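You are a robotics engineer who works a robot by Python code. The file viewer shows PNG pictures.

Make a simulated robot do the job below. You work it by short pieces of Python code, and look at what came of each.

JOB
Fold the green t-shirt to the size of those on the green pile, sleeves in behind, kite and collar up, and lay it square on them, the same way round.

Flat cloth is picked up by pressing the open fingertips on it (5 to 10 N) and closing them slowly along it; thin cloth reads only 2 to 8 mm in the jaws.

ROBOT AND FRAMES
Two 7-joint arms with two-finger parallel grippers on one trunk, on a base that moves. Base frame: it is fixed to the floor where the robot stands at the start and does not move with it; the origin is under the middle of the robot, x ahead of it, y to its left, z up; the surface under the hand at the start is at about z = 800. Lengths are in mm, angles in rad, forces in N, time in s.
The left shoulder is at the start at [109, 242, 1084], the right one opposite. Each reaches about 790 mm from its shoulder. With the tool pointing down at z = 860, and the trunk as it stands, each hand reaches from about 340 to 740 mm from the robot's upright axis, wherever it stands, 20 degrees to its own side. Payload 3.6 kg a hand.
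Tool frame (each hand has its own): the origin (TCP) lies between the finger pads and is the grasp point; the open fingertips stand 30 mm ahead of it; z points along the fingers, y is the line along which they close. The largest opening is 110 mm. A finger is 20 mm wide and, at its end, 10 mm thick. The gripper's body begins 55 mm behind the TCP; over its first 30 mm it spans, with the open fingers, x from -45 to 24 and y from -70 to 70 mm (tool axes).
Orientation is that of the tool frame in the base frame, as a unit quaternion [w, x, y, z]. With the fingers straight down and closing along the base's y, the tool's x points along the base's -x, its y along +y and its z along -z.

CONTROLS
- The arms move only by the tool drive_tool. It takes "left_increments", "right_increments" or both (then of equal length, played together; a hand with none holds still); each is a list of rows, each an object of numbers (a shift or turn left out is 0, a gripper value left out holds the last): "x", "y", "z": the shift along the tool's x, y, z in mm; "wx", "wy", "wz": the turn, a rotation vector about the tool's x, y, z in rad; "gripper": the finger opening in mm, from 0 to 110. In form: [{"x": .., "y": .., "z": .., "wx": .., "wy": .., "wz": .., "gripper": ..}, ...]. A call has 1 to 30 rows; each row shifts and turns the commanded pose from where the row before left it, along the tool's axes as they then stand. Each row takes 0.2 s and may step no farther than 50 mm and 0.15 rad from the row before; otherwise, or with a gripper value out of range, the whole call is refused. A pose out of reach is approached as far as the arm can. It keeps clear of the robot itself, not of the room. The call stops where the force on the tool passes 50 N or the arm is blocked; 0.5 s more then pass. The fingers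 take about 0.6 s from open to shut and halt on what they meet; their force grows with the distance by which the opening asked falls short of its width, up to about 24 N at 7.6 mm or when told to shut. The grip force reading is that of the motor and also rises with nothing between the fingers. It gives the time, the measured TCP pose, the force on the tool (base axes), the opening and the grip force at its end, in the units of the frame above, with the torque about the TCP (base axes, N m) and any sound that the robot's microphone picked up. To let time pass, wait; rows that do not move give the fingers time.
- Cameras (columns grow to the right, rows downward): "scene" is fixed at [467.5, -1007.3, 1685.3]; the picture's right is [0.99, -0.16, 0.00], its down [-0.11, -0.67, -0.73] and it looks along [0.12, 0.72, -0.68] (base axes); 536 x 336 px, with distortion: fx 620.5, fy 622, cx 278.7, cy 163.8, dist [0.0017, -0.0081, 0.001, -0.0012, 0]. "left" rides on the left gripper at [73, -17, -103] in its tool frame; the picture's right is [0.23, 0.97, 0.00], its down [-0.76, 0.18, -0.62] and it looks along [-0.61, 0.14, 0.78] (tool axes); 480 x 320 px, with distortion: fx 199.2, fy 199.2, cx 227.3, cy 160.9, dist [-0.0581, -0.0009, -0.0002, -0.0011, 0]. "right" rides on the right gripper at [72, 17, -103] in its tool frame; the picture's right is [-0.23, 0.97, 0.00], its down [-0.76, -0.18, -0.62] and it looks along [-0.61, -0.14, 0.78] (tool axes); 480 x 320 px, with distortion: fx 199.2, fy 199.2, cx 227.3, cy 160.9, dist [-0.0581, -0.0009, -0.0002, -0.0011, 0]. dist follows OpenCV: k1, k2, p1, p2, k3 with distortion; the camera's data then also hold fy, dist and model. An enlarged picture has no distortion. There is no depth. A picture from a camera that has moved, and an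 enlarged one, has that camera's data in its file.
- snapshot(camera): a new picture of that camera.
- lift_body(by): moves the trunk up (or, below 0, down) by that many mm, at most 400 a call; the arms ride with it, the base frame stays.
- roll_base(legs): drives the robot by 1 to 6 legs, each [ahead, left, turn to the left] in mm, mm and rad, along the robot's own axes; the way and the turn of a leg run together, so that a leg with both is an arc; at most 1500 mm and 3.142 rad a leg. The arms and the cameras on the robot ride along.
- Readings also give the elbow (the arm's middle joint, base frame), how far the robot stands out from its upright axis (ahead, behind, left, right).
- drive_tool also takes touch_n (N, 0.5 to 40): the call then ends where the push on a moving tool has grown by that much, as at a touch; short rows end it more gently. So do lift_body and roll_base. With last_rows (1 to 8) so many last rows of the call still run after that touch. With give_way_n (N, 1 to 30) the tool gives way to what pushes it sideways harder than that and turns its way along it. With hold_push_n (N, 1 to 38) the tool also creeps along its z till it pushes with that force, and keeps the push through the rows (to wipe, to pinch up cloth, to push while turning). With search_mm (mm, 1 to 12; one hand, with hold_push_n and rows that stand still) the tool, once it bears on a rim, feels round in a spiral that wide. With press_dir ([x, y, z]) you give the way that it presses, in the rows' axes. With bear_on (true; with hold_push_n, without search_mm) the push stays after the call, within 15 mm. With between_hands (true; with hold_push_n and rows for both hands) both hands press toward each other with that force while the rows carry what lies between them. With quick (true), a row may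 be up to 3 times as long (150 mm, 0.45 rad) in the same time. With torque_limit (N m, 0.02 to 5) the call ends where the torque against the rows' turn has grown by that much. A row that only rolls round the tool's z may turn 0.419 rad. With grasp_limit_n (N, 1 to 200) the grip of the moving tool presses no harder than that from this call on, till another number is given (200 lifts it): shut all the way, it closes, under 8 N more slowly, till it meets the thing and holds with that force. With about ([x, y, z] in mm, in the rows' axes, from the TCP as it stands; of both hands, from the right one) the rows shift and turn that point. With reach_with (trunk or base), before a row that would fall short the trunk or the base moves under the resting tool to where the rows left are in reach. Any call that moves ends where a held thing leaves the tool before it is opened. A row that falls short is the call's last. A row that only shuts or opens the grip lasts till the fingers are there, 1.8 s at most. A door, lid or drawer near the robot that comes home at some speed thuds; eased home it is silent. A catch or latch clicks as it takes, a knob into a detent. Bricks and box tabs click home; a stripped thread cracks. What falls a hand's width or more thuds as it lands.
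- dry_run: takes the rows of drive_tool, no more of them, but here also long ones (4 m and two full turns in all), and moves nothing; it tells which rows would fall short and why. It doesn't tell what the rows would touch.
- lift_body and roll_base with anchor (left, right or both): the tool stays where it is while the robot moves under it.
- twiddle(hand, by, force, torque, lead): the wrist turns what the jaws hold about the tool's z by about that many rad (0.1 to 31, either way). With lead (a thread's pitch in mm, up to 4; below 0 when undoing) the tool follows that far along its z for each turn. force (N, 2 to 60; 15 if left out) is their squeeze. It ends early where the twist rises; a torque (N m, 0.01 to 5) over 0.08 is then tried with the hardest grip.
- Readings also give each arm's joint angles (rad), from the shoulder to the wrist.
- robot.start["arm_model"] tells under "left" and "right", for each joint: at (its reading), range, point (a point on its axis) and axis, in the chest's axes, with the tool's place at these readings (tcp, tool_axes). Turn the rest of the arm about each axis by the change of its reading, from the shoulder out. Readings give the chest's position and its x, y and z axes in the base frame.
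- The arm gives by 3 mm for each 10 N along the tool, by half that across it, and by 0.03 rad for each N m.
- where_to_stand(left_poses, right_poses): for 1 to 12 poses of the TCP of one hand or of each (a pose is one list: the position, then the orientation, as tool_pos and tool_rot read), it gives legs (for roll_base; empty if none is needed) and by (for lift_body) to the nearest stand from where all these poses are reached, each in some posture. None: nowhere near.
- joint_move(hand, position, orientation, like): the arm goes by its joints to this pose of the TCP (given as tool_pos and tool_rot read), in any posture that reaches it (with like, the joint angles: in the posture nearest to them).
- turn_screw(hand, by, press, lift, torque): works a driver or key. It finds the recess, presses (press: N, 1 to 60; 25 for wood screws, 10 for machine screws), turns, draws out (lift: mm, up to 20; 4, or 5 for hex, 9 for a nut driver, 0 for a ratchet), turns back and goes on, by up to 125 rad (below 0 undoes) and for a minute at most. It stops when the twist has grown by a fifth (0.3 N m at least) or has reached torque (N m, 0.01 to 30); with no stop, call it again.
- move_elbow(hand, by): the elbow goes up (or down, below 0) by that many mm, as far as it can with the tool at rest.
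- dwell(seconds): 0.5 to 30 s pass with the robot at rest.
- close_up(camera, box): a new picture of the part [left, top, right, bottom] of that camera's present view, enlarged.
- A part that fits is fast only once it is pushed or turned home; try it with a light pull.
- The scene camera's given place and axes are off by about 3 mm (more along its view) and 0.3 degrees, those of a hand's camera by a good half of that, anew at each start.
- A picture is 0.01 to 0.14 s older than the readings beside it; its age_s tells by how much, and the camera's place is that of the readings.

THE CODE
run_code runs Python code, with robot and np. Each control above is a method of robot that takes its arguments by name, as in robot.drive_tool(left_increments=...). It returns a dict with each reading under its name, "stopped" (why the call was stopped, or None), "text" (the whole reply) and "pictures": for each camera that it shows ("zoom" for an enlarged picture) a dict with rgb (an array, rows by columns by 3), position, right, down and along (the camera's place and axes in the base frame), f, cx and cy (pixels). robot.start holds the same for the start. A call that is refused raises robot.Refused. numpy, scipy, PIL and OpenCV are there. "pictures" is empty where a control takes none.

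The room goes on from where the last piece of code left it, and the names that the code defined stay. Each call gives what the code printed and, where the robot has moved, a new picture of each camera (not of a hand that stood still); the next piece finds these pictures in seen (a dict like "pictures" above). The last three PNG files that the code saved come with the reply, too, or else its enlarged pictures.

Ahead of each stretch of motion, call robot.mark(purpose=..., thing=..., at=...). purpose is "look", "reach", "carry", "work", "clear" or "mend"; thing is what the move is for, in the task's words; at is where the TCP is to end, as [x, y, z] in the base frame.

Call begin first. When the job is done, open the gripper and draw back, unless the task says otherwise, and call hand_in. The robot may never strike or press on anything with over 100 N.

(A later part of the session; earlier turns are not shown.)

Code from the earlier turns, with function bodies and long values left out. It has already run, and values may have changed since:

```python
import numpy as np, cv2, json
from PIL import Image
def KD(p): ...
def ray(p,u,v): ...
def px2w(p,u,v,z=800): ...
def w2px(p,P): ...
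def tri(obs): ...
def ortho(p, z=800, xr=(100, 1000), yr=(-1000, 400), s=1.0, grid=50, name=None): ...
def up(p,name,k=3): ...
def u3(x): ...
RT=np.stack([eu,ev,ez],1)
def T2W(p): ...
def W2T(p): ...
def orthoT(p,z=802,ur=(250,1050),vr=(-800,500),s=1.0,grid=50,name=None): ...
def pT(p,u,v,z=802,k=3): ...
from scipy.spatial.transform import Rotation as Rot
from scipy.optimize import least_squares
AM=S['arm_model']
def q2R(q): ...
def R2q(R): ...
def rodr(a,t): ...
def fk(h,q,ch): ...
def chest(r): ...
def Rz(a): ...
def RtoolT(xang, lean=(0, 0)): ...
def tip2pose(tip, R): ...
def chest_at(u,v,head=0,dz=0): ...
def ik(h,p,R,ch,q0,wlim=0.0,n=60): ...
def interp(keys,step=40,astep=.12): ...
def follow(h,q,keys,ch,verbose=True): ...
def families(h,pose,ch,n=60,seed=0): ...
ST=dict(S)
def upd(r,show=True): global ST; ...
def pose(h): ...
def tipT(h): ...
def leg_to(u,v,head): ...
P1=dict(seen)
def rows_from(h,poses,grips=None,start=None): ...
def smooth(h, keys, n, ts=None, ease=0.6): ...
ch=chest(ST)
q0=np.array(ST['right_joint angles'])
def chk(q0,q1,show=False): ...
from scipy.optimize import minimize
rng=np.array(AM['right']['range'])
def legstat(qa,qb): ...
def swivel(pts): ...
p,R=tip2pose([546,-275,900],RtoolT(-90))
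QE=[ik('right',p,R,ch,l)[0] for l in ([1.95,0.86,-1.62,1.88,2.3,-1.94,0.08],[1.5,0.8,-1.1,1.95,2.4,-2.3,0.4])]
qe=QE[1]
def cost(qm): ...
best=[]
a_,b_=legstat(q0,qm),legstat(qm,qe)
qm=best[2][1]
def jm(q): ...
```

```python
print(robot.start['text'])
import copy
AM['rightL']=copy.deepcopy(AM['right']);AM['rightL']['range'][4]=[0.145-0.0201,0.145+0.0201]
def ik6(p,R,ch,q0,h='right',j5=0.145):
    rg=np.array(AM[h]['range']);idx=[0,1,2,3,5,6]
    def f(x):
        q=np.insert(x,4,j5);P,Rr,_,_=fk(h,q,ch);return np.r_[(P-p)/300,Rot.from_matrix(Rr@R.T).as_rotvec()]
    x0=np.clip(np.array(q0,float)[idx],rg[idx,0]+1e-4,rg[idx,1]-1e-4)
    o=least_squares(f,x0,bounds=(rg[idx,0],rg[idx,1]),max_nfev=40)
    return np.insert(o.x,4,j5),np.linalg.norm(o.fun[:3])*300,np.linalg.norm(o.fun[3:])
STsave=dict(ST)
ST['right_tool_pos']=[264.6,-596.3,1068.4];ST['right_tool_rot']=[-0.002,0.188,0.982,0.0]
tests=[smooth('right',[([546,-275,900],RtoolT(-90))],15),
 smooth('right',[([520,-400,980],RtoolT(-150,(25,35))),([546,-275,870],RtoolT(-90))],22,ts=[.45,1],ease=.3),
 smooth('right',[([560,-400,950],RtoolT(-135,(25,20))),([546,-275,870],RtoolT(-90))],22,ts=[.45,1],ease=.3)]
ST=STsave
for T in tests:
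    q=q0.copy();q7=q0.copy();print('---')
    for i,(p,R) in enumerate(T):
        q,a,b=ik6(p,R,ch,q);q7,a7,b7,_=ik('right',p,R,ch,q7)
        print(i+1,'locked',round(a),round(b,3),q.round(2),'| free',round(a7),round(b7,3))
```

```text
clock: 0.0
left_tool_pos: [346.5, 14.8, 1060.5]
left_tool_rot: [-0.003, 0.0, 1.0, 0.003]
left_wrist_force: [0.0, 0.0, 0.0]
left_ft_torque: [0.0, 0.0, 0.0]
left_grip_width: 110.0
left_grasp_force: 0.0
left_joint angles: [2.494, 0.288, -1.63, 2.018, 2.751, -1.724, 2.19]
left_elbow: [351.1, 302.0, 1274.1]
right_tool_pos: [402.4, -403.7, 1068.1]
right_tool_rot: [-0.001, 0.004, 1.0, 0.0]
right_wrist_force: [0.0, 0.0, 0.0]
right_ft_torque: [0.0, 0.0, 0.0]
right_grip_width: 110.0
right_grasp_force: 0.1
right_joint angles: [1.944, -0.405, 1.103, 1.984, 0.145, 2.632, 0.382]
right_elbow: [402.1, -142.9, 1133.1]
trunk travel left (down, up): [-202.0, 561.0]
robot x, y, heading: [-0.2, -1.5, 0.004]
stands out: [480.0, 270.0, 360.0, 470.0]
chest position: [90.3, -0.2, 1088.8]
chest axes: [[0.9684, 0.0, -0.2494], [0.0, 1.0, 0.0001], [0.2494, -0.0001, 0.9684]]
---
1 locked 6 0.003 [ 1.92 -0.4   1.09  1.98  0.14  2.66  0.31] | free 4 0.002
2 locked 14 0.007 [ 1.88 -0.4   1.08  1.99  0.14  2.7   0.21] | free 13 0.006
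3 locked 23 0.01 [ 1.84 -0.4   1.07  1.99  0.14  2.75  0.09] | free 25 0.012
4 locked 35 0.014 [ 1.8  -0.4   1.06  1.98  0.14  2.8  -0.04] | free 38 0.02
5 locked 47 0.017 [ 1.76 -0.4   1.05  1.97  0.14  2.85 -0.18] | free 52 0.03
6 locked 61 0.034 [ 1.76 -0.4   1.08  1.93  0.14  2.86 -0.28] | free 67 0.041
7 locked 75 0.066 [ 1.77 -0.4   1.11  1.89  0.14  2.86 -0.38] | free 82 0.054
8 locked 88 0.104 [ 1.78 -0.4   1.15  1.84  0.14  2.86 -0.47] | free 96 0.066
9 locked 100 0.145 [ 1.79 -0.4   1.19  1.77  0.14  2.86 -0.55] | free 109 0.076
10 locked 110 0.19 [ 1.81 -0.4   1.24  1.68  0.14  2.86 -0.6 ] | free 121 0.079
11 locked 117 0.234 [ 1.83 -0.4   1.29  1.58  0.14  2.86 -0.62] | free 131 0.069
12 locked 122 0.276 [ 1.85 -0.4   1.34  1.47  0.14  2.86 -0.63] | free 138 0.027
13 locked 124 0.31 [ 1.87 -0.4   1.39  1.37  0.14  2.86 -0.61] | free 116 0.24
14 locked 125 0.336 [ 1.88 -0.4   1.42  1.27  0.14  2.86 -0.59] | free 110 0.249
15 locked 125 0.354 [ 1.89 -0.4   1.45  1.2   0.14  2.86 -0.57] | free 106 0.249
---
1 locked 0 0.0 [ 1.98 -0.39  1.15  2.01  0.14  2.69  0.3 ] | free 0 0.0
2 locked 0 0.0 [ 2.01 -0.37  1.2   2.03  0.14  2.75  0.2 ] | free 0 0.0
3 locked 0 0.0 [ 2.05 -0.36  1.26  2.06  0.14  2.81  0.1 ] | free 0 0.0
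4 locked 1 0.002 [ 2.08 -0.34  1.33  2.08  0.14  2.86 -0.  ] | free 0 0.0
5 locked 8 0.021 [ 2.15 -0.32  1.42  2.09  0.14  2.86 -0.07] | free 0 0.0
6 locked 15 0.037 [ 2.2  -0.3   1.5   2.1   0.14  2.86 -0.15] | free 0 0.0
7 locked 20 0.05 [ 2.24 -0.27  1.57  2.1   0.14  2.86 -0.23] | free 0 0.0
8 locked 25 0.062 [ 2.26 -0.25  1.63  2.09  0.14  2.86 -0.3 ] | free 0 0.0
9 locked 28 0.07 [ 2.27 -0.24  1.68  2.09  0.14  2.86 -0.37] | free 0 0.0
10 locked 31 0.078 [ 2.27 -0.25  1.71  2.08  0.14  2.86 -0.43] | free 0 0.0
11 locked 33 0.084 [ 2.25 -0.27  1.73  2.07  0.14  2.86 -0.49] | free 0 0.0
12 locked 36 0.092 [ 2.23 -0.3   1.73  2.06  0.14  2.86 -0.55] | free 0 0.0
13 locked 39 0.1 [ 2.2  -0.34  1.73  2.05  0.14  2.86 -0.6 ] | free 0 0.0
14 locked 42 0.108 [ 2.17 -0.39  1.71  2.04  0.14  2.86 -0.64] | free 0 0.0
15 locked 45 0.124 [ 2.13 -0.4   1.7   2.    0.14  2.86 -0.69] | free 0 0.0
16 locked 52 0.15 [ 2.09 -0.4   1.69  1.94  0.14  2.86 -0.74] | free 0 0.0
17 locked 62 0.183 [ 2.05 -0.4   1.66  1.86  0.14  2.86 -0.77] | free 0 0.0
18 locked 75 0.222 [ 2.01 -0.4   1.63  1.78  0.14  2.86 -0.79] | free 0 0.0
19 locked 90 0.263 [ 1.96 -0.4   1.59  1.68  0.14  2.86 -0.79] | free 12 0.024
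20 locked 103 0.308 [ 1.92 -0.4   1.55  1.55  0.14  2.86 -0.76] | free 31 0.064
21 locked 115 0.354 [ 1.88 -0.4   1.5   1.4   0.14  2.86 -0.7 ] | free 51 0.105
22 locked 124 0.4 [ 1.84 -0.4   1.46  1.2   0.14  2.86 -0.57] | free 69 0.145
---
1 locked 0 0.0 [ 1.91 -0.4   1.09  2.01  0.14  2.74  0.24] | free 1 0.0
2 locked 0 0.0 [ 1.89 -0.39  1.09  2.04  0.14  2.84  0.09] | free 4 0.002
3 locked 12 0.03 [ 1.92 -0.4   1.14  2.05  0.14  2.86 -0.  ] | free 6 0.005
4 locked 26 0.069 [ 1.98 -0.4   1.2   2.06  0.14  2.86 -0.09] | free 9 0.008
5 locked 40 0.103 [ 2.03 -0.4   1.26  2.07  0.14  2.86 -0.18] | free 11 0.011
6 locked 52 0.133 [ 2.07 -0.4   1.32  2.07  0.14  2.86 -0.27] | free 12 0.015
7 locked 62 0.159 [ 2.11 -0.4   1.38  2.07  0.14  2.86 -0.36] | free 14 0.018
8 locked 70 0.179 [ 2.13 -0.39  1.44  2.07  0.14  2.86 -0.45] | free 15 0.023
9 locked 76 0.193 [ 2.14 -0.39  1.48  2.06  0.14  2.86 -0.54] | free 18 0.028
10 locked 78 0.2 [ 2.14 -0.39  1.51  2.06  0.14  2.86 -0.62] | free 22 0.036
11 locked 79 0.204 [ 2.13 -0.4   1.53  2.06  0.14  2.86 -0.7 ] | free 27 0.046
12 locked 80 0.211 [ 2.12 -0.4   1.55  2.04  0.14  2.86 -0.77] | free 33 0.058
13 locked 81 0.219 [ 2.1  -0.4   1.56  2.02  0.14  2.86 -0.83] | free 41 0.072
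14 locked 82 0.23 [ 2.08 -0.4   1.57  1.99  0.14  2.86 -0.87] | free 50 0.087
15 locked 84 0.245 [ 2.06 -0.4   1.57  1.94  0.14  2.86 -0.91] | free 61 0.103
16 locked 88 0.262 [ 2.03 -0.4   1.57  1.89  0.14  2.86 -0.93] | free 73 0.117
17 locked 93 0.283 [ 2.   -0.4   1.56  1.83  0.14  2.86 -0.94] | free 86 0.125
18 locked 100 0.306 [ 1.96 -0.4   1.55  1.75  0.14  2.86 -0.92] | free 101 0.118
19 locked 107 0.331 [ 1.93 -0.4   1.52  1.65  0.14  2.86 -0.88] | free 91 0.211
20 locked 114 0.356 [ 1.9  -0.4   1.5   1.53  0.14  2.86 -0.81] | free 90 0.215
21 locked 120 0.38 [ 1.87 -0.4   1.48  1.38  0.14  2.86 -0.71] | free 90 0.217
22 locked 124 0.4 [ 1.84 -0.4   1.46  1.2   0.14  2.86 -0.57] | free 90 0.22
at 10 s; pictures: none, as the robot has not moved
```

```python
qa=q0+(qm-q0)*.4;pa,Ra,_,_=fk('right',qa,ch);pn,Rn=pose('right')
print(qa.round(2),(pn-pa).round(1),Rot.from_matrix(Rn@Ra.T).as_rotvec().round(3))
# the self-motion of the arm at this pose
q=np.array(ST['right_joint angles']);ch=chest(ST)
for j5 in np.arange(0.145,3,.2):
    q,a,b=ik6(pn,Rn,ch,q,j5=j5);pts=fk('right',q,ch)[2];print(q.round(2),round(a,1),W2T(pts[3]).round(0))
for tip,ln in (([546,-275,900],(0,0)),([600,-500,950],(0,0))):
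    p,R=tip2pose(tip,RtoolT(-90,ln))
    print(robot.where_to_stand(right_poses=[p.tolist()+R2q(R)])['text'])
```

```text
[1.44 0.15 0.85 1.59 1.16 1.25 0.41] [ 0.6 -0.1 -0.3] [-0.001 -0.003 -0.003]
[ 2.08 -0.09  1.59  1.59  0.14  0.54  1.28] 0.0 [ 471. -303. 1161.]
[ 2.   -0.09  1.51  1.59  0.34  0.57  1.12] 0.0 [ 475. -304. 1141.]
[ 1.92 -0.08  1.42  1.59  0.54  0.63  0.95] 0.0 [ 479. -306. 1118.]
[ 1.81 -0.06  1.29  1.59  0.74  0.73  0.78] 0.0 [ 480. -313. 1088.]
[ 1.67 -0.    1.12  1.59  0.94  0.9   0.6 ] 0.0 [ 477. -328. 1048.]
[1.46 0.13 0.87 1.59 1.14 1.22 0.43] 0.0 [ 460. -366.  992.]
[1.15 0.51 0.46 1.59 1.34 1.87 0.24] 0.0 [ 392. -465.  939.]
[ 1.05  1.22 -0.27  1.58  1.54  2.86  0.11] 4.0 [ 267. -592. 1024.]
[ 1.22  1.34 -0.56  1.57  1.74  2.86  0.26] 9.7 [ 252. -601. 1054.]
[ 1.74  1.42 -1.21  1.57  1.94  2.86  0.42] 9.7 [ 240. -605. 1087.]
[ 2.55  1.4  -2.14  1.58  2.14  2.86  0.57] 3.9 [ 233. -604. 1122.]
[ 2.86  1.34 -2.55  1.59  2.34  2.8   0.73] 0.0 [ 231. -601. 1147.]
[ 2.84  1.29 -2.57  1.52  2.54  2.65  0.9 ] 12.3 [ 241. -596. 1158.]
[ 2.79  1.22 -2.57  1.42  2.74  2.51  1.03] 27.8 [ 256. -588. 1170.]
[ 2.72  1.14 -2.57  1.29  2.94  2.38  1.15] 44.9 [ 275. -578. 1182.]
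legs: []
by: 0.0
legs: []
by: 0.0
at 10 s; pictures: scene
```

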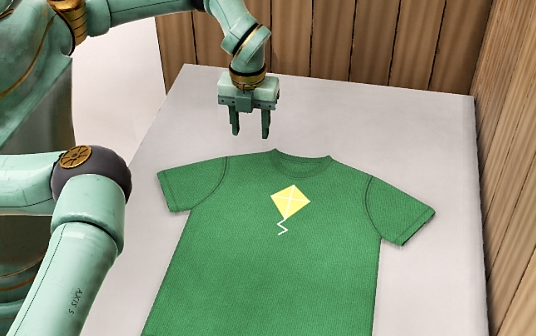

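```python
qA=np.array(ST['right_joint angles'])
for tip in ([546,-275,900],[546,-275,1000],[600,-350,950]):
  for like in ([1.95,0.86,-1.62,1.88,2.3,-1.94,0.08],[1.5,0.8,-1.1,1.95,2.4,-2.3,0.4],[1.2,0.7,-.7,1.95,2.4,-2.7,0.6]):
    q,a,b,_=ik('right',*tip2pose(tip,RtoolT(-90)),ch,like);print(tip,q.round(2),round(a),np.round(legstat(qA,q)))
chk(qA,QE[1],True)
```

```text
[546, -275, 900] [ 1.97  0.86 -1.63  1.97  2.3  -1.93  0.15] 0 [1700.  631.    0. 1114.  930.   97.  316.  606.  516.]
[546, -275, 900] [ 1.58  0.81 -1.14  1.97  2.4  -2.37  0.43] 0 [1489.  539.    0. 1038.  930.   97.  377.  608.  522.]
[546, -275, 900] [ 1.41  0.73 -0.92  1.97  2.57 -2.71  0.68] 0 [1377.  493.    0. 1000.  930.   96.  410.  609.  526.]
[546, -275, 1000] [ 2.21  0.82 -1.63  1.87  2.62 -2.12  0.22] 0 [1648.  616.    0. 1162. 1030.   97.  290.  574.  517.]
[546, -275, 1000] [ 1.91  0.79 -1.24  1.87  2.74 -2.5   0.53] 0 [1482.  552.    0. 1114. 1030.   99.  358.  568.  519.]
[546, -275, 1000] [ 1.82  0.76 -1.11  1.87  2.84 -2.68  0.7 ] 0 [1423.  528.    0. 1095. 1030.   99.  379.  563.  520.]
[600, -350, 950] [ 2.04  0.91 -1.6   1.68  2.44 -2.1  -0.08] 0 [1639.  622.    0. 1130.  980.   99.  344.  654.  526.]
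[600, -350, 950] [ 1.69  0.86 -1.1   1.68  2.53 -2.53  0.23] 0 [1419.  529.    0. 1067.  980.   97.  400.  644.  528.]
[600, -350, 950] [ 1.56  0.8  -0.91  1.68  2.7  -2.84  0.48] 0 [1323.  490.    0. 1040.  980.   95.  428.  634.  530.]
0.0 [ 458. -763. 1124.] [-0.32 -0.92 -0.23] [ 471. -304. 1162.]
0.05 [ 436. -784. 1182.] [-0.3  -0.95 -0.08] [ 471. -318. 1158.]
0.1 [ 415. -793. 1246.] [-0.28 -0.96  0.1 ] [ 471. -331. 1154.]
0.15 [ 397. -787. 1312.] [-0.25 -0.92  0.29] [ 470. -344. 1150.]
0.2 [ 384. -766. 1378.] [-0.22 -0.84  0.49] [ 469. -356. 1145.]
0.25 [ 377. -730. 1440.] [-0.17 -0.72  0.67] [ 468. -367. 1141.]
0.3 [ 379. -680. 1494.] [-0.1  -0.55  0.83] [ 466. -378. 1136.]
0.35 [ 390. -619. 1536.] [-0.01 -0.35  0.94] [ 464. -389. 1131.]
0.4 [ 409. -551. 1563.] [ 0.09 -0.13  0.99] [ 462. -399. 1125.]
0.45 [ 436. -479. 1572.] [0.22 0.1  0.97] [ 459. -409. 1119.]
0.5 [ 469. -407. 1561.] [0.35 0.32 0.88] [ 456. -418. 1113.]
0.55 [ 504. -341. 1532.] [0.47 0.5  0.73] [ 453. -427. 1107.]
0.6 [ 538. -284. 1485.] [0.57 0.64 0.52] [ 449. -437. 1100.]
0.65 [ 569. -239. 1424.] [0.63 0.73 0.27] [ 445. -445. 1092.]
0.7 [ 593. -208. 1353.] [ 0.66  0.75 -0.  ] [ 440. -454. 1085.]
0.75 [ 609. -191. 1275.] [ 0.64  0.72 -0.28] [ 435. -463. 1077.]
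0.8 [ 614. -188. 1195.] [ 0.57  0.63 -0.52] [ 429. -472. 1069.]
0.85 [ 610. -197. 1118.] [ 0.46  0.5  -0.73] [ 422. -481. 1061.]
0.9 [ 596. -216. 1047.] [ 0.32  0.35 -0.88] [ 415. -491. 1053.]
0.95 [ 574. -243.  983.] [ 0.16  0.17 -0.97] [ 406. -500. 1045.]
1.0 [ 546. -275.  929.] [-0.  0. -1.] [ 397. -509. 1038.]
at 10 s; pictures: none, as the robot has not moved
```

```python
qe=QE[1]
def cost(qm):
    c=0
    for qa,qb in((qA,qm),(qm,qe)):
        L,dv,dz,ze,zm,zu,umin,umax,ang=legstat(qa,qb)
        c+=L+ang+8*max(0,dv-120)+10*max(0,-dz-15)+10*max(0,925-ze)+10*max(0,928-zm)+40*np.linalg.norm(qb-qa)+3*max(0,zu-45)+5*max(0,400-umin)+5*max(0,umax-850)
    return c
best=[]
for x0 in ([1.0,0.3,0,1.2,0.5,-1.0,1],[0.8,0.6,0.4,1.0,1.5,-1.0,.5],[0.7,1.0,0.5,1.0,2.7,-0.8,0.5],[1.1,.2,.5,1,.2,-1.5,1]):
    o=minimize(cost,np.array(x0,float),method='SLSQP',bounds=[(a+.2,b-.2) for a,b in rng],options=dict(maxiter=80))
    best.append((o.fun,o.x));print(round(o.fun),o.x.round(2),np.round(legstat(qA,o.x)),np.round(legstat(o.x,qe)))
qm=min(best,key=lambda b:b[0])[1]
chk(qA,qm,True);print();chk(qm,qe,True)
```

```text
2180 [ 2.16  0.74  1.07  0.35  1.11 -1.67  0.17] [ 462.  120.    0. 1162. 1124.   61.  458.  670.  288.] [ 741.  131.    0. 1038.  929.   45.  546.  675.  301.]
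1729 [ 0.53  1.03  1.05  1.    2.23 -1.8   0.46] [ 277.  120.    0.  925. 1049.   48.  458.  509.  310.] [613. 120.   0. 954. 929.  -5. 487. 634. 258.]
1737 [ 0.35  1.14  0.9   0.87  2.66 -1.63  0.42] [ 283.  120.    0.  925. 1066.   54.  458.  512.  288.] [587.  94.   0. 961. 929.  13. 491. 618. 274.]
1748 [ 0.78  0.83  0.9   1.27  2.18 -1.95  0.44] [ 375.  120.    0.  925. 1072.   61.  458.  567.  330.] [527. 120.   0. 926. 929.  -4. 546. 636. 225.]
0.0 [ 458. -763. 1124.] [-0.32 -0.92 -0.23] [ 471. -304. 1162.]
0.05 [ 464. -788. 1115.] [-0.27 -0.95 -0.17] [ 475. -321. 1139.]
0.1 [ 468. -811. 1109.] [-0.21 -0.97 -0.1 ] [ 477. -339. 1115.]
0.15 [ 471. -832. 1105.] [-0.15 -0.99 -0.02] [ 476. -356. 1092.]
0.2 [ 474. -850. 1103.] [-0.09 -0.99  0.06] [ 472. -373. 1069.]
0.25 [ 477. -866. 1102.] [-0.01 -0.99  0.14] [ 465. -390. 1047.]
0.3 [ 480. -879. 1104.] [ 0.07 -0.97  0.22] [ 457. -407. 1026.]
0.35 [ 483. -888. 1106.] [ 0.15 -0.94  0.29] [ 445. -423. 1006.]
0.4 [ 486. -895. 1108.] [ 0.24 -0.9   0.36] [ 432. -439.  988.]
0.45 [ 490. -898. 1111.] [ 0.34 -0.85  0.41] [ 417. -454.  972.]
0.5 [ 494. -897. 1113.] [ 0.44 -0.78  0.45] [ 400. -469.  958.]
0.55 [ 498. -894. 1113.] [ 0.54 -0.7   0.48] [ 382. -483.  946.]
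0.6 [ 502. -888. 1112.] [ 0.63 -0.6   0.48] [ 363. -497.  937.]
0.65 [ 505. -880. 1109.] [ 0.72 -0.51  0.47] [ 343. -510.  930.]
0.7 [ 508. -870. 1105.] [ 0.8  -0.4   0.44] [ 323. -523.  926.]
0.75 [ 509. -859. 1099.] [ 0.87 -0.29  0.39] [ 303. -534.  925.]
0.8 [ 508. -846. 1091.] [ 0.93 -0.18  0.33] [ 284. -545.  926.]
0.85 [ 506. -833. 1081.] [ 0.97 -0.07  0.25] [ 265. -556.  930.]
0.9 [ 502. -820. 1071.] [0.99 0.03 0.15] [ 248. -565.  936.]
0.95 [ 496. -807. 1060.] [0.99 0.13 0.05] [ 232. -574.  944.]
1.0 [ 487. -795. 1049.] [ 0.97  0.23 -0.05] [ 217. -582.  954.]

0.0 [ 487. -795. 1049.] [ 0.97  0.23 -0.05] [ 217. -582.  954.]
0.05 [ 513. -766. 1048.] [ 0.95  0.3  -0.11] [ 228. -579.  954.]
0.1 [ 537. -736. 1047.] [ 0.91  0.37 -0.16] [ 239. -577.  953.]
0.15 [ 559. -704. 1046.] [ 0.87  0.44 -0.22] [ 250. -574.  954.]
0.2 [ 578. -670. 1044.] [ 0.82  0.5  -0.28] [ 260. -571.  955.]
0.25 [ 594. -636. 1042.] [ 0.77  0.55 -0.34] [ 271. -568.  956.]
0.3 [ 608. -602. 1040.] [ 0.71  0.59 -0.4 ] [ 282. -564.  958.]
0.35 [ 619. -567. 1037.] [ 0.64  0.61 -0.46] [ 292. -561.  961.]
0.4 [ 627. -533. 1033.] [ 0.57  0.63 -0.52] [ 303. -557.  964.]
0.45 [ 631. -499. 1029.] [ 0.5   0.64 -0.58] [ 313. -553.  968.]
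0.5 [ 634. -466. 1023.] [ 0.44  0.63 -0.64] [ 322. -549.  972.]
0.55 [ 633. -435. 1017.] [ 0.37  0.61 -0.7 ] [ 332. -545.  976.]
0.6 [ 630. -406. 1010.] [ 0.3   0.58 -0.76] [ 341. -541.  982.]
0.65 [ 624. -379. 1002.] [ 0.24  0.54 -0.81] [ 350. -537.  987.]
0.7 [ 617. -355.  993.] [ 0.19  0.48 -0.86] [ 358. -533.  993.]
0.75 [ 608. -334.  984.] [ 0.14  0.42 -0.9 ] [ 366. -529. 1000.]
0.8 [ 597. -315.  973.] [ 0.1   0.35 -0.93] [ 373. -524. 1007.]
0.85 [ 586. -300.  963.] [ 0.06  0.27 -0.96] [ 380. -520. 1014.]
0.9 [ 573. -288.  952.] [ 0.03  0.18 -0.98] [ 386. -517. 1022.]
0.95 [ 560. -280.  940.] [ 0.01  0.09 -1.  ] [ 392. -513. 1030.]
1.0 [ 546. -275.  929.] [-0.  0. -1.] [ 397. -509. 1038.]
at 10 s; pictures: none, as the robot has not moved
```

```python
robot.mark(purpose='reach',thing='green t-shirt, hem',at=T2W([546,-275,930]).round().tolist())
r=jm(qm)
if r:
    print(r['text'])
    if np.abs(np.array(ST['right_joint angles'])-qm).max()<.6: r=jm(qe)
```

```text
t 13.7 stopped None
  left tip [545.6 154.1 870.7] zdir [ 0. -0. -1.] xdir [-0.  1. -0.] F [0.3 0.3 0.3] w 49.8 gf 0.2 q [ 1.65  0.86 -1.34  1.99  2.23 -2.11  0.28]
  right tip [ 516.4 -788.3 1047.4] zdir [ 0.97  0.23 -0.05] xdir [-0.22  0.81 -0.54] F [-0.9  0.7  0.4] w 110.0 gf 0.0 q [ 1.47  0.84  1.48  0.99  1.63 -2.76  0.79]
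clock: 13.7
left_tool_pos: [564.7, -49.0, 900.7]
left_tool_rot: [0.002, 0.822, 0.569, 0.0]
left_wrist_force: [0.4, 0.2, 0.3]
left_ft_torque: [-0.03, 0.06, 0.0]
left_grip_width: 49.8
left_grasp_force: 0.2
left_joint angles: [1.651, 0.857, -1.337, 1.99, 2.234, -2.114, 0.278]
left_elbow: [510.1, 232.9, 1052.9]
right_tool_pos: [174.1, -916.2, 1048.8]
right_tool_rot: [0.626, 0.387, 0.612, 0.29]
right_wrist_force: [-0.6, 1.0, 0.4]
right_ft_torque: [0.13, 0.11, -0.16]
right_grip_width: 110.0
right_grasp_force: 0.0
right_joint angles: [1.471, 0.843, 1.48, 0.993, 1.627, -2.763, 0.789]
right_elbow: [121.8, -639.0, 1023.1]
trunk travel left (down, up): [-202.0, 561.0]
robot x, y, heading: [32.6, -73.3, -0.37]
stands out: [540.0, 320.0, 530.0, 830.0]
chest position: [118.7, -108.0, 1088.9]
chest axes: [[0.9037, -0.3482, -0.2492], [0.3595, 0.9331, 0.0001], [0.2325, -0.0897, 0.9684]]
at 14 s; pictures: scene, right
```

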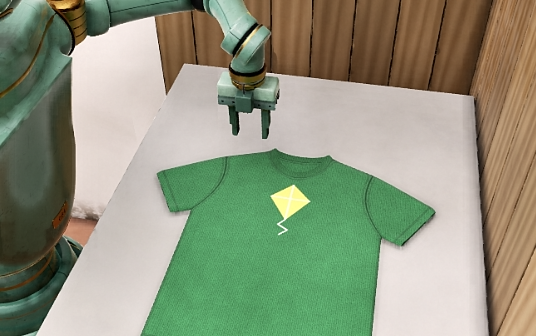

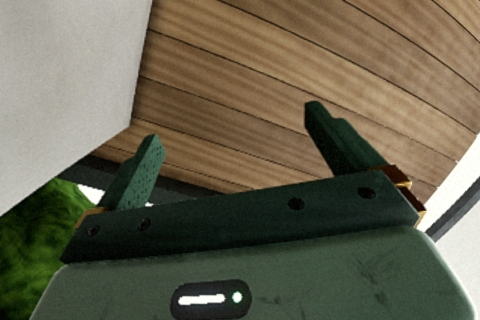

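```python
ch=chest(ST);qB=np.array(ST['right_joint angles'])
def sim(h,poses,q=None,show=3,ch_=None):
    q=np.array(ST[h+'_joint angles']) if q is None else q;c=chest(ST) if ch_ is None else ch_
    for i,(p,R) in enumerate(poses):
        q,a,b,pts=ik(h,p,R,c,q)
        if show and (i%show==show-1 or i==len(poses)-1):print(i+1,W2T(p).round(0),round(a),round(b,2),q.round(2),W2T(pts[3]).round(0))
    return q
def maxstep(rows): return round(max(np.linalg.norm([r['x'],r['y'],r['z']]) for r in rows),1),round(max(np.linalg.norm([r['wx'],r['wy'],r['wz']]) for r in rows),3)
print(np.round(legstat(qB,qe)),np.round(legstat(qB,QE[0])))
pr=smooth('right',[([546,-275,870],RtoolT(-90))],30,ease=.3)
rows=rows_from('right',pr);print(maxstep(rows));sim('right',pr);print(robot.dry_run(right_increments=rows)['text'])
chk(qB,qe,True)
```

```text
[ 790.  233.    0. 1023.  931.   -5.  487.  639.  281.] [ 915.  305.    0. 1023.  931.   -5.  487.  644.  290.]
(np.float64(21.2), np.float64(0.098))
3 [ 491. -759. 1037.] 0 0.0 [ 1.19  0.82  1.31  1.07  2.11 -2.84  0.92] [ 325. -548.  976.]
6 [ 496. -715. 1023.] 0 0.0 [ 0.96  0.8   1.16  1.18  2.43 -2.84  0.92] [ 304. -543.  941.]
9 [ 502. -664. 1009.] 0 0.0 [ 0.8   0.78  1.01  1.32  2.63 -2.84  0.87] [ 285. -539.  919.]
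12 [ 509. -609.  993.] 0 0.0 [ 0.69  0.78  0.85  1.48  2.73 -2.84  0.8 ] [ 271. -535.  905.]
15 [ 517. -550.  978.] 0 0.0 [ 0.64  0.78  0.68  1.65  2.77 -2.84  0.74] [ 266. -533.  899.]
18 [ 525. -490.  961.] 0 0.0 [ 0.65  0.79  0.46  1.8   2.75 -2.84  0.7 ] [ 271. -531.  900.]
21 [ 532. -429.  945.] 0 0.0 [ 0.73  0.8   0.18  1.92  2.7  -2.84  0.69] [ 289. -529.  908.]
24 [ 538. -372.  929.] 0 0.0 [ 0.88  0.8  -0.16  1.99  2.64 -2.84  0.71] [ 319. -523.  924.]
27 [ 543. -319.  914.] 0 0.0 [ 1.08  0.77 -0.51  2.    2.59 -2.84  0.73] [ 355. -508.  944.]
30 [ 546. -275.  900.] 0 0.0 [ 1.25  0.69 -0.81  1.97  2.55 -2.84  0.74] [ 391. -484.  963.]
every row is in reach
0.0 [ 487. -795. 1049.] [ 0.97  0.23 -0.05] [ 341. -554. 1023.]
0.05 [ 490. -791. 1075.] [ 0.97  0.22 -0.1 ] [ 343. -553. 1027.]
0.1 [ 496. -783. 1101.] [ 0.97  0.2  -0.16] [ 346. -552. 1031.]
0.15 [ 505. -771. 1126.] [ 0.96  0.19 -0.21] [ 349. -551. 1035.]
0.2 [ 517. -754. 1150.] [ 0.95  0.19 -0.26] [ 352. -549. 1038.]
0.25 [ 531. -732. 1172.] [ 0.93  0.18 -0.31] [ 355. -547. 1041.]
0.3 [ 546. -706. 1190.] [ 0.92  0.18 -0.35] [ 359. -545. 1044.]
0.35 [ 562. -677. 1203.] [ 0.9   0.18 -0.4 ] [ 362. -543. 1046.]
0.4 [ 579. -644. 1212.] [ 0.87  0.19 -0.45] [ 366. -540. 1048.]
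0.45 [ 595. -608. 1216.] [ 0.84  0.19 -0.5 ] [ 369. -537. 1050.]
0.5 [ 610. -570. 1213.] [ 0.81  0.2  -0.55] [ 373. -534. 1051.]
0.55 [ 623. -531. 1204.] [ 0.77  0.21 -0.61] [ 376. -532. 1051.]
0.6 [ 633. -491. 1189.] [ 0.72  0.21 -0.67] [ 379. -529. 1051.]
0.65 [ 639. -453. 1169.] [ 0.66  0.21 -0.72] [ 382. -526. 1051.]
0.7 [ 642. -416. 1143.] [ 0.59  0.2  -0.78] [ 385. -523. 1050.]
0.75 [ 639. -382. 1112.] [ 0.51  0.19 -0.84] [ 388. -520. 1049.]
0.8 [ 631. -351. 1079.] [ 0.42  0.17 -0.89] [ 390. -517. 1048.]
0.85 [ 618. -324. 1042.] [ 0.33  0.14 -0.93] [ 392. -515. 1046.]
0.9 [ 599. -303. 1005.] [ 0.23  0.1  -0.97] [ 394. -513. 1044.]
0.95 [ 575. -286.  967.] [ 0.12  0.05 -0.99] [ 395. -511. 1042.]
1.0 [ 546. -275.  931.] [ 0.  0. -1.] [ 396. -509. 1039.]
at 14 s; pictures: scene
```

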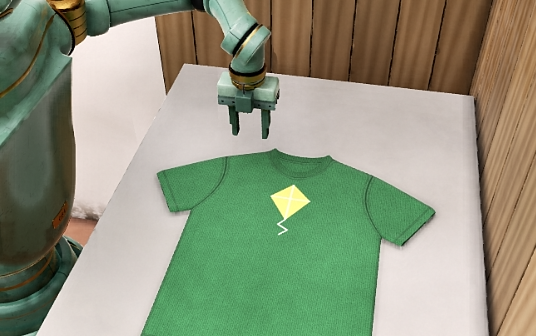

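```python
Rn=RT.T@pose('right')[1];Rf=RtoolT(-90)
def slerp(Ra,Rb,t): return Rot.from_rotvec(Rot.from_matrix(Rb@Ra.T).as_rotvec()*t).as_matrix()@Ra
pr=smooth('right',[([620,-520,1050],slerp(Rn,Rf,.5)),([546,-275,870],Rf)],26,ts=[.5,1],ease=.3)
rows=rows_from('right',pr,[50]*26);print(maxstep(rows));sim('right',pr);t=robot.dry_run(right_increments=rows)['text'];print(t)
if 'every row' in t:
    robot.mark(purpose='reach',thing='green t-shirt, hem',at=pr[-1][0].round().tolist())
    r=upd(robot.drive_tool(right_increments=rows));print(W2T(ST['right_elbow']))
```

```text
(np.float64(27.4), np.float64(0.113))
3 [ 522. -748. 1052.] 0 0.0 [ 1.33  0.78  1.27  1.05  1.98 -2.84  0.87] [ 348. -541.  997.]
6 [ 556. -692. 1057.] 0 0.0 [ 1.23  0.75  1.    1.11  2.23 -2.84  0.86] [ 350. -532.  978.]
9 [ 585. -629. 1062.] 0 0.0 [ 1.18  0.75  0.71  1.18  2.42 -2.84  0.82] [ 351. -529.  973.]
12 [ 603. -562. 1067.] 0 0.0 [ 1.19  0.79  0.39  1.28  2.58 -2.84  0.79] [ 353. -530.  980.]
15 [ 607. -492. 1064.] 0 0.0 [ 1.23  0.83  0.07  1.42  2.71 -2.84  0.76] [ 356. -533.  992.]
18 [ 601. -424. 1033.] 0 0.0 [ 1.24  0.82 -0.18  1.59  2.74 -2.84  0.73] [ 362. -527.  990.]
21 [ 586. -361.  984.] 0 0.0 [ 1.24  0.79 -0.41  1.77  2.69 -2.84  0.71] [ 370. -515.  980.]
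24 [ 563. -306.  932.] 0 0.0 [ 1.24  0.73 -0.65  1.91  2.61 -2.84  0.72] [ 381. -498.  969.]
26 [ 546. -275.  900.] 0 0.0 [ 1.25  0.69 -0.81  1.97  2.55 -2.84  0.74] [ 391. -484.  963.]
every row is in reach
t 19.4 stopped None
  left tip [545.7 154.  870.8] zdir [ 0. -0. -1.] xdir [-0.  1. -0.] F [0.1 0.5 0.1] w 49.8 gf 0.0 q [ 1.65  0.86 -1.34  1.99  2.23 -2.11  0.28]
  right tip [ 546.6 -274.6  869.7] zdir [-0.  0. -1.] xdir [-0. -1. -0.] F [ 0.   0.  -0.1] w 49.8 gf 0.0 q [ 1.4   0.77 -1.01  1.97  2.34 -2.46  0.46]
[ 391.35860379 -502.03913517  998.9       ]
at 19 s; pictures: scene, right
```

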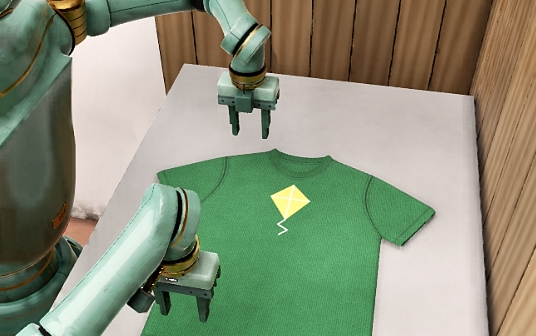

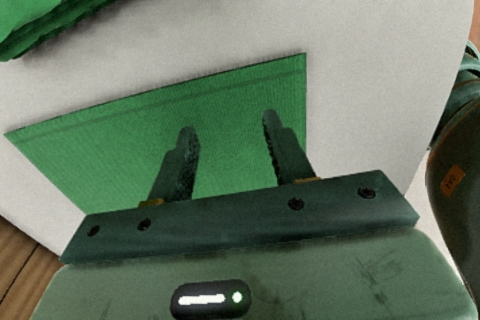

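```python
PL=robot.snapshot(camera='left')['pictures']['left'];PR=seen['right']
orthoT(PL,ur=(330,950),vr=(-100,280),s=2,name='o1.png');orthoT(PR,ur=(420,870),vr=(-400,-100),s=2,name='o2.png')
print(pT(PR,305,53,802,1),pT(PR,4,133,802,1))
```

```text
[ 467.6 -297.6  802. ] [ 828.6 -298.8  802. ]
at 19 s; pictures: o1.png, o2.png
```

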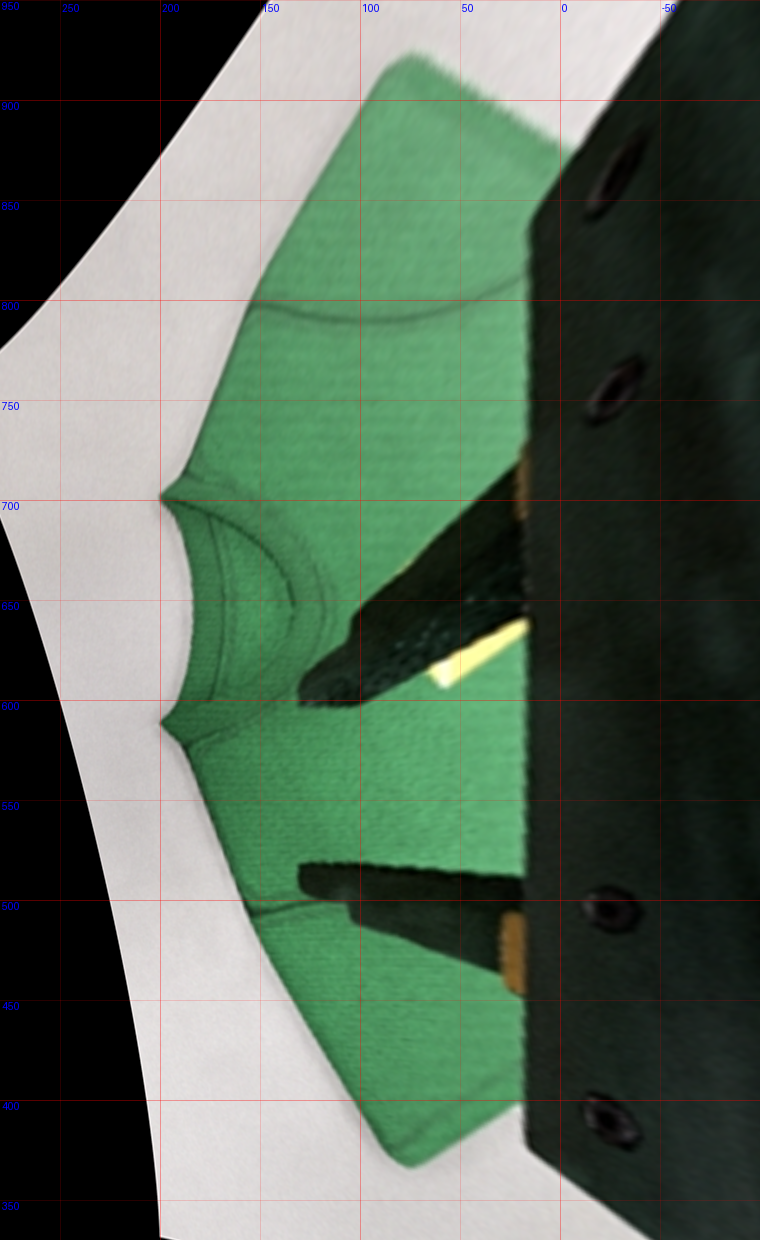

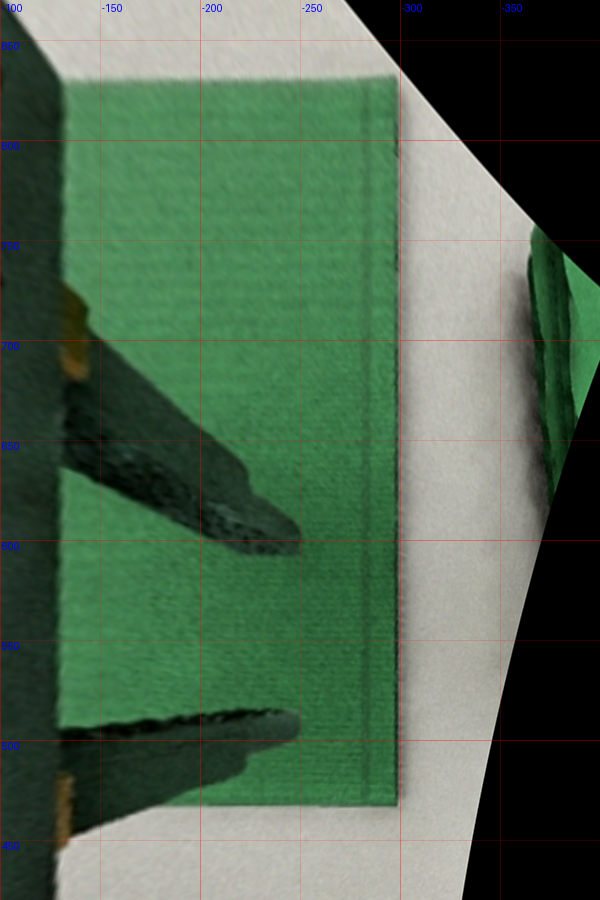

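```python
def go(L=None,Rr=None,n=8,gl=None,gr=None,ts=None,ease=.6,dry=False,**kw):
    a={}
    if L is not None: a['left_increments']=rows_from('left',smooth('left',L,n,ts,ease),gl if (gl is None or hasattr(gl,'__len__')) else [gl]*n)
    if Rr is not None: a['right_increments']=rows_from('right',smooth('right',Rr,n,ts,ease),gr if (gr is None or hasattr(gr,'__len__')) else [gr]*n)
    t=robot.dry_run(**a)['text']
    if dry or 'every row' not in t:
        print([maxstep(v) for v in a.values()],t);return None
    return upd(robot.drive_tool(**a,**kw))
robot.mark(purpose='reach',thing='green t-shirt, near fold line',at=T2W([546,150,832]).round().tolist())
r=go([([546,150,814],RtoolT(90))],[([549,-278,814],RtoolT(-90))],n=5)
rows=[dict(z=2.5)]*8
r=upd(robot.drive_tool(left_increments=rows,right_increments=rows,touch_n=3));print(r['text'][:300])
```

```text
t 20.9 stopped None
  left tip [545.7 150.1 813.3] zdir [-0.    0.01 -1.  ] xdir [-0.    1.    0.01] F [0.1 0.3 0.3] w 49.8 gf 0.1 q [ 1.48  0.83 -1.32  1.97  2.05 -2.05  0.22]
  right tip [ 549.1 -279.1  814. ] zdir [-0. -0. -1.] xdir [-0. -1.  0.] F [-0.1  0.4  0.1] w 49.8 gf 0.0 q [ 1.21  0.75 -0.95  1.95  2.13 -2.41  0.35]
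t 22.7 stopped stopped in row 6 (right hand): the force on the tool changed by as much as was asked; the commanded pose now lies on the row's line, as far along as the tool got
  left tip [545.8 150.  801.8] zdir [-0.    0.01 -1.  ] xdir [-0.    1.    0.01] F [0.2 0.2 0.7] w 49.8 gf 0.1 q [ 1.45  0.83 -1.31  1.96  2.01 -2.03  0.21]
  right tip [ 548.9 -278.7  803.6] zdir [-0. -0. -1.] xdir [-0. -1.  0.] F [ 0.8 -0.   1.2] w 49.8 gf 0.0 q [ 1.18  0.74 -0.94  1.94  2.09 -2.39  0.32]
clock: 22.7
left_tool_pos: [563.5, -53.2, 831.8]
left_tool_rot: [-0.002, 0.822, 0.569, 0.002]
left_wrist_force: [0.3, 0.1, 0.7]
left_ft_torque: [-0.02, 0.04, 0.0]
left_grip_width: 49.8
left_grasp_force: 0.1
left_joint angles: [1.454, 0.827, -1.314, 1.963, 2.009, -2.026, 0.206]
left_elbow: [503.1, 22
at 23 s; pictures: scene, right, left
```

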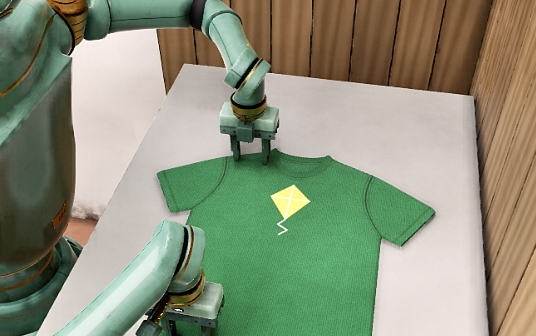

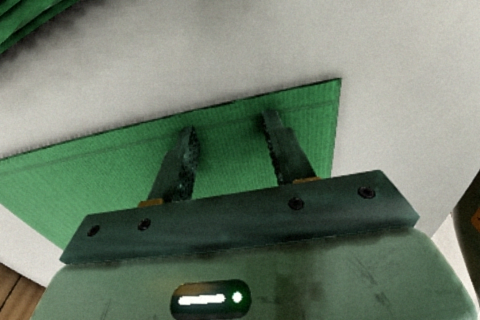

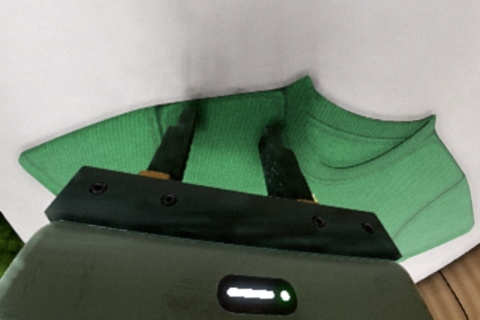

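```python
robot.mark(purpose='work',thing='green t-shirt, pinch the near fold line',at=ST['left_tool_pos'])
def pinch(w0,f=7,pre=6,step=5,hands=('left','right')):
    ws=list(np.arange(w0-step,0.1,-step))+[0]
    rows=[dict(z=0.)]*pre+[dict(gripper=float(w)) for w in ws]+[dict(z=0.)]*2
    return upd(robot.drive_tool(**{h+'_increments':rows for h in hands},hold_push_n=f))
r=pinch(50);print(r['text'][:200])
def zoomtips(names=('left','right')):
    ims=[]
    for h in names:
        z=robot.close_up(camera=h,box=[140,60,320,180])['pictures']['zoom'];ims.append(z['rgb'])
    im=np.hstack(ims);im=(255*(im/255.)**.7).astype(np.uint8)
    Image.fromarray(im).resize((im.shape[1]*3//2,im.shape[0]*3//2),Image.LANCZOS).save('tips.png')
zoomtips()
```

```text
t 33.2 stopped None
  left tip [545.7 149.8 800.3] zdir [-0.  0. -1.] xdir [-0.  1.  0.] F [-0.5  0.1  7.3] w 5.8 gf 3.3 q [ 1.45  0.83 -1.31  1.96  2.   -2.02  0.2 ]
  right tip [ 549.1 -278.   802.7] zdir [ 0. -0. -1.] xdir [ 0. -1.  0.] F [-0.9 -0.2  7.6] w 5.4 gf 3.1 q [ 1.17  0.74 -0.94  1.94  2.07 -2.38  0.3 ]
clock: 33.2
left_tool_pos: [563.4, -53.2, 830.3]
left_tool_rot: [-0.001, 0.823, 0.569, 0.0]
left_wrist_force: [-0.4, 0.3, 7.3]
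left_mean force: [-0.23, 0.12, 6.91]
left_ft_torque: [-0.04, 0.02, 0.0]
l
at 33 s; pictures: scene, right, left, tips.png
```

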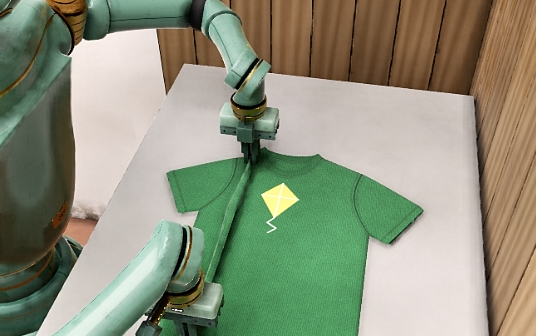

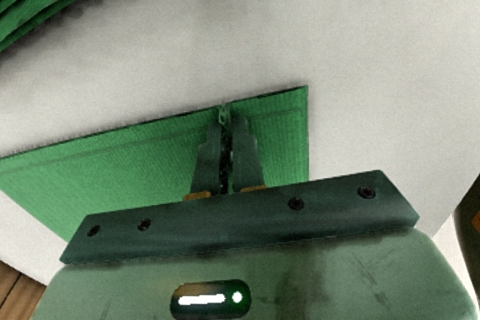

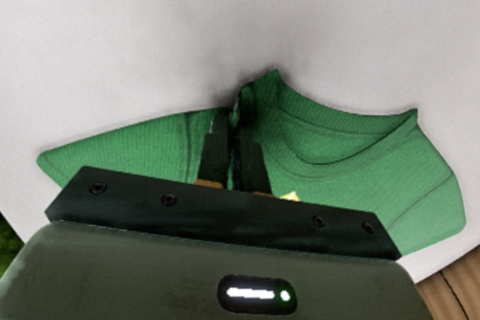

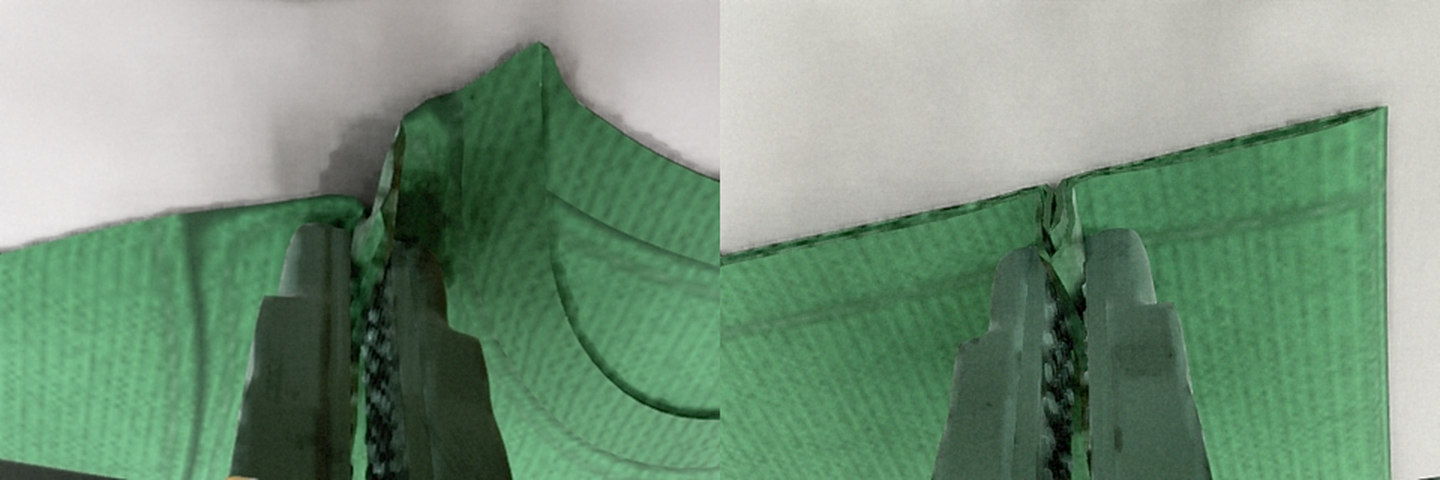

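```python
robot.mark(purpose='work',thing='green t-shirt, fold the near side under',at=T2W([690,152,1030]).round().tolist())
r=go([([560,151,835],RtoolT(90)),([690,152,1000],RtoolT(90))],[([563,-279,837],RtoolT(-90)),([693,-280,1002],RtoolT(-90))],n=16,gl=0,gr=0)
def look(box=[130,60,450,336],k=2,name='sc.png'):
    z=robot.close_up(camera='scene',box=box)['pictures']['zoom'];up(z,name,k);return z
look();zoomtips()
```

```text
t 37.1 stopped None
  left tip [690.5 151.3 997.1] zdir [-0. -0. -1.] xdir [ 0.01  1.   -0.  ] F [-0.2 -0.4 -0.1] w 5.5 gf 2.5 q [ 1.96  0.48 -1.35  1.13  2.48 -2.41  0.01]
  right tip [ 693.8 -280.8  998.3] zdir [-0. -0. -1.] xdir [-0. -1.  0.] F [ 0.   0.8 -0.5] w 5.3 gf 3.0 q [ 1.9   0.45 -1.22  1.09  2.46 -2.53  0.06]
at 38 s; pictures: scene, right, left, sc.png, tips.png
```

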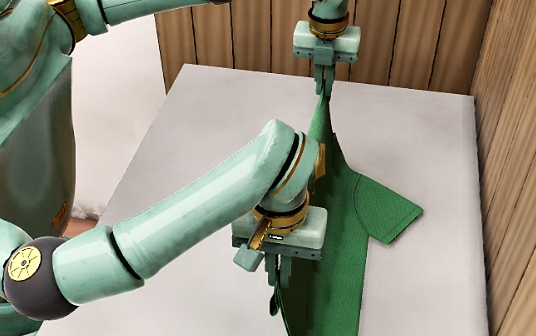

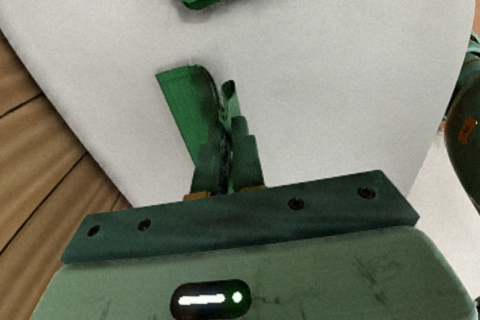

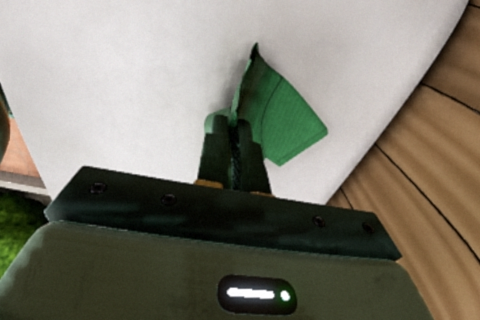

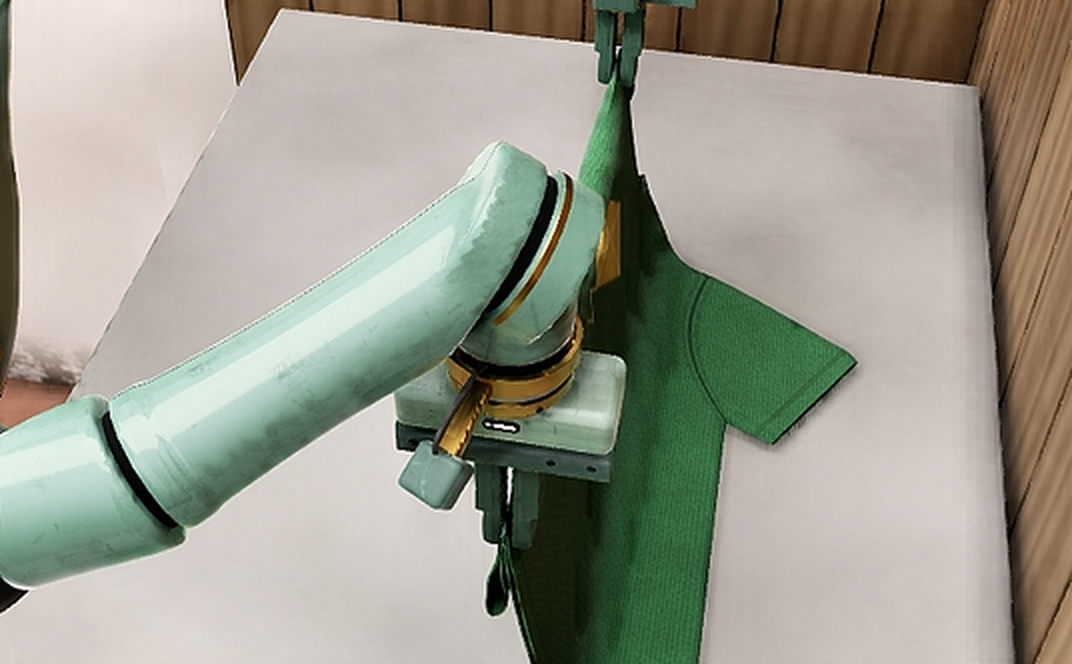

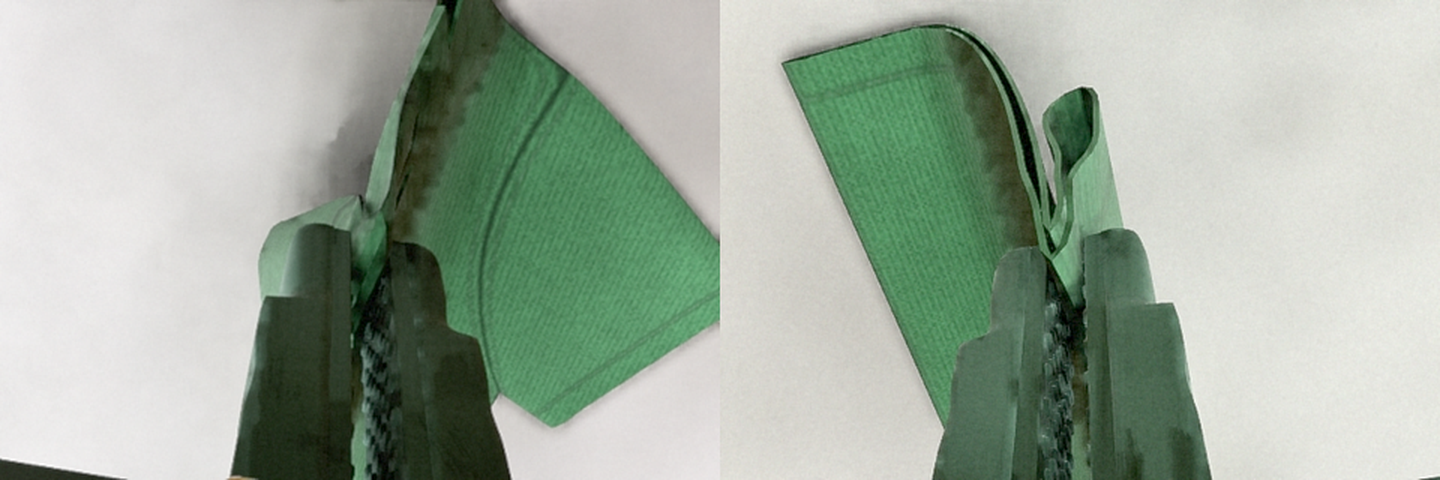

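```python
for h in('left','right'): print(h,tipT(h).round(1),ST[h+'_grip_width'])
r=robot.close_up(camera='left',box=[180,80,270,150]);z=r['pictures']['zoom'];print(r['text'][:400]);print(W2T(z['position']).round(1))
im=(255*(z['rgb']/255.)**.7).astype(np.uint8);Image.fromarray(im).resize((960,640),Image.LANCZOS).save('z1.png')
zs=look([280,70,400,220],2,'sc.png')
print(px2w(zs,268,168,900))
```

```text
left [690.5 151.3 997.1] 5.5
right [ 693.8 -280.8  998.3] 5.3
4.50 times; it has an f, cx and cy of its own
[ 674.8  223.7 1130.1]
[ 730.08200291 -139.62395465  900.        ]
at 38 s; pictures: z1.png, sc.png
```

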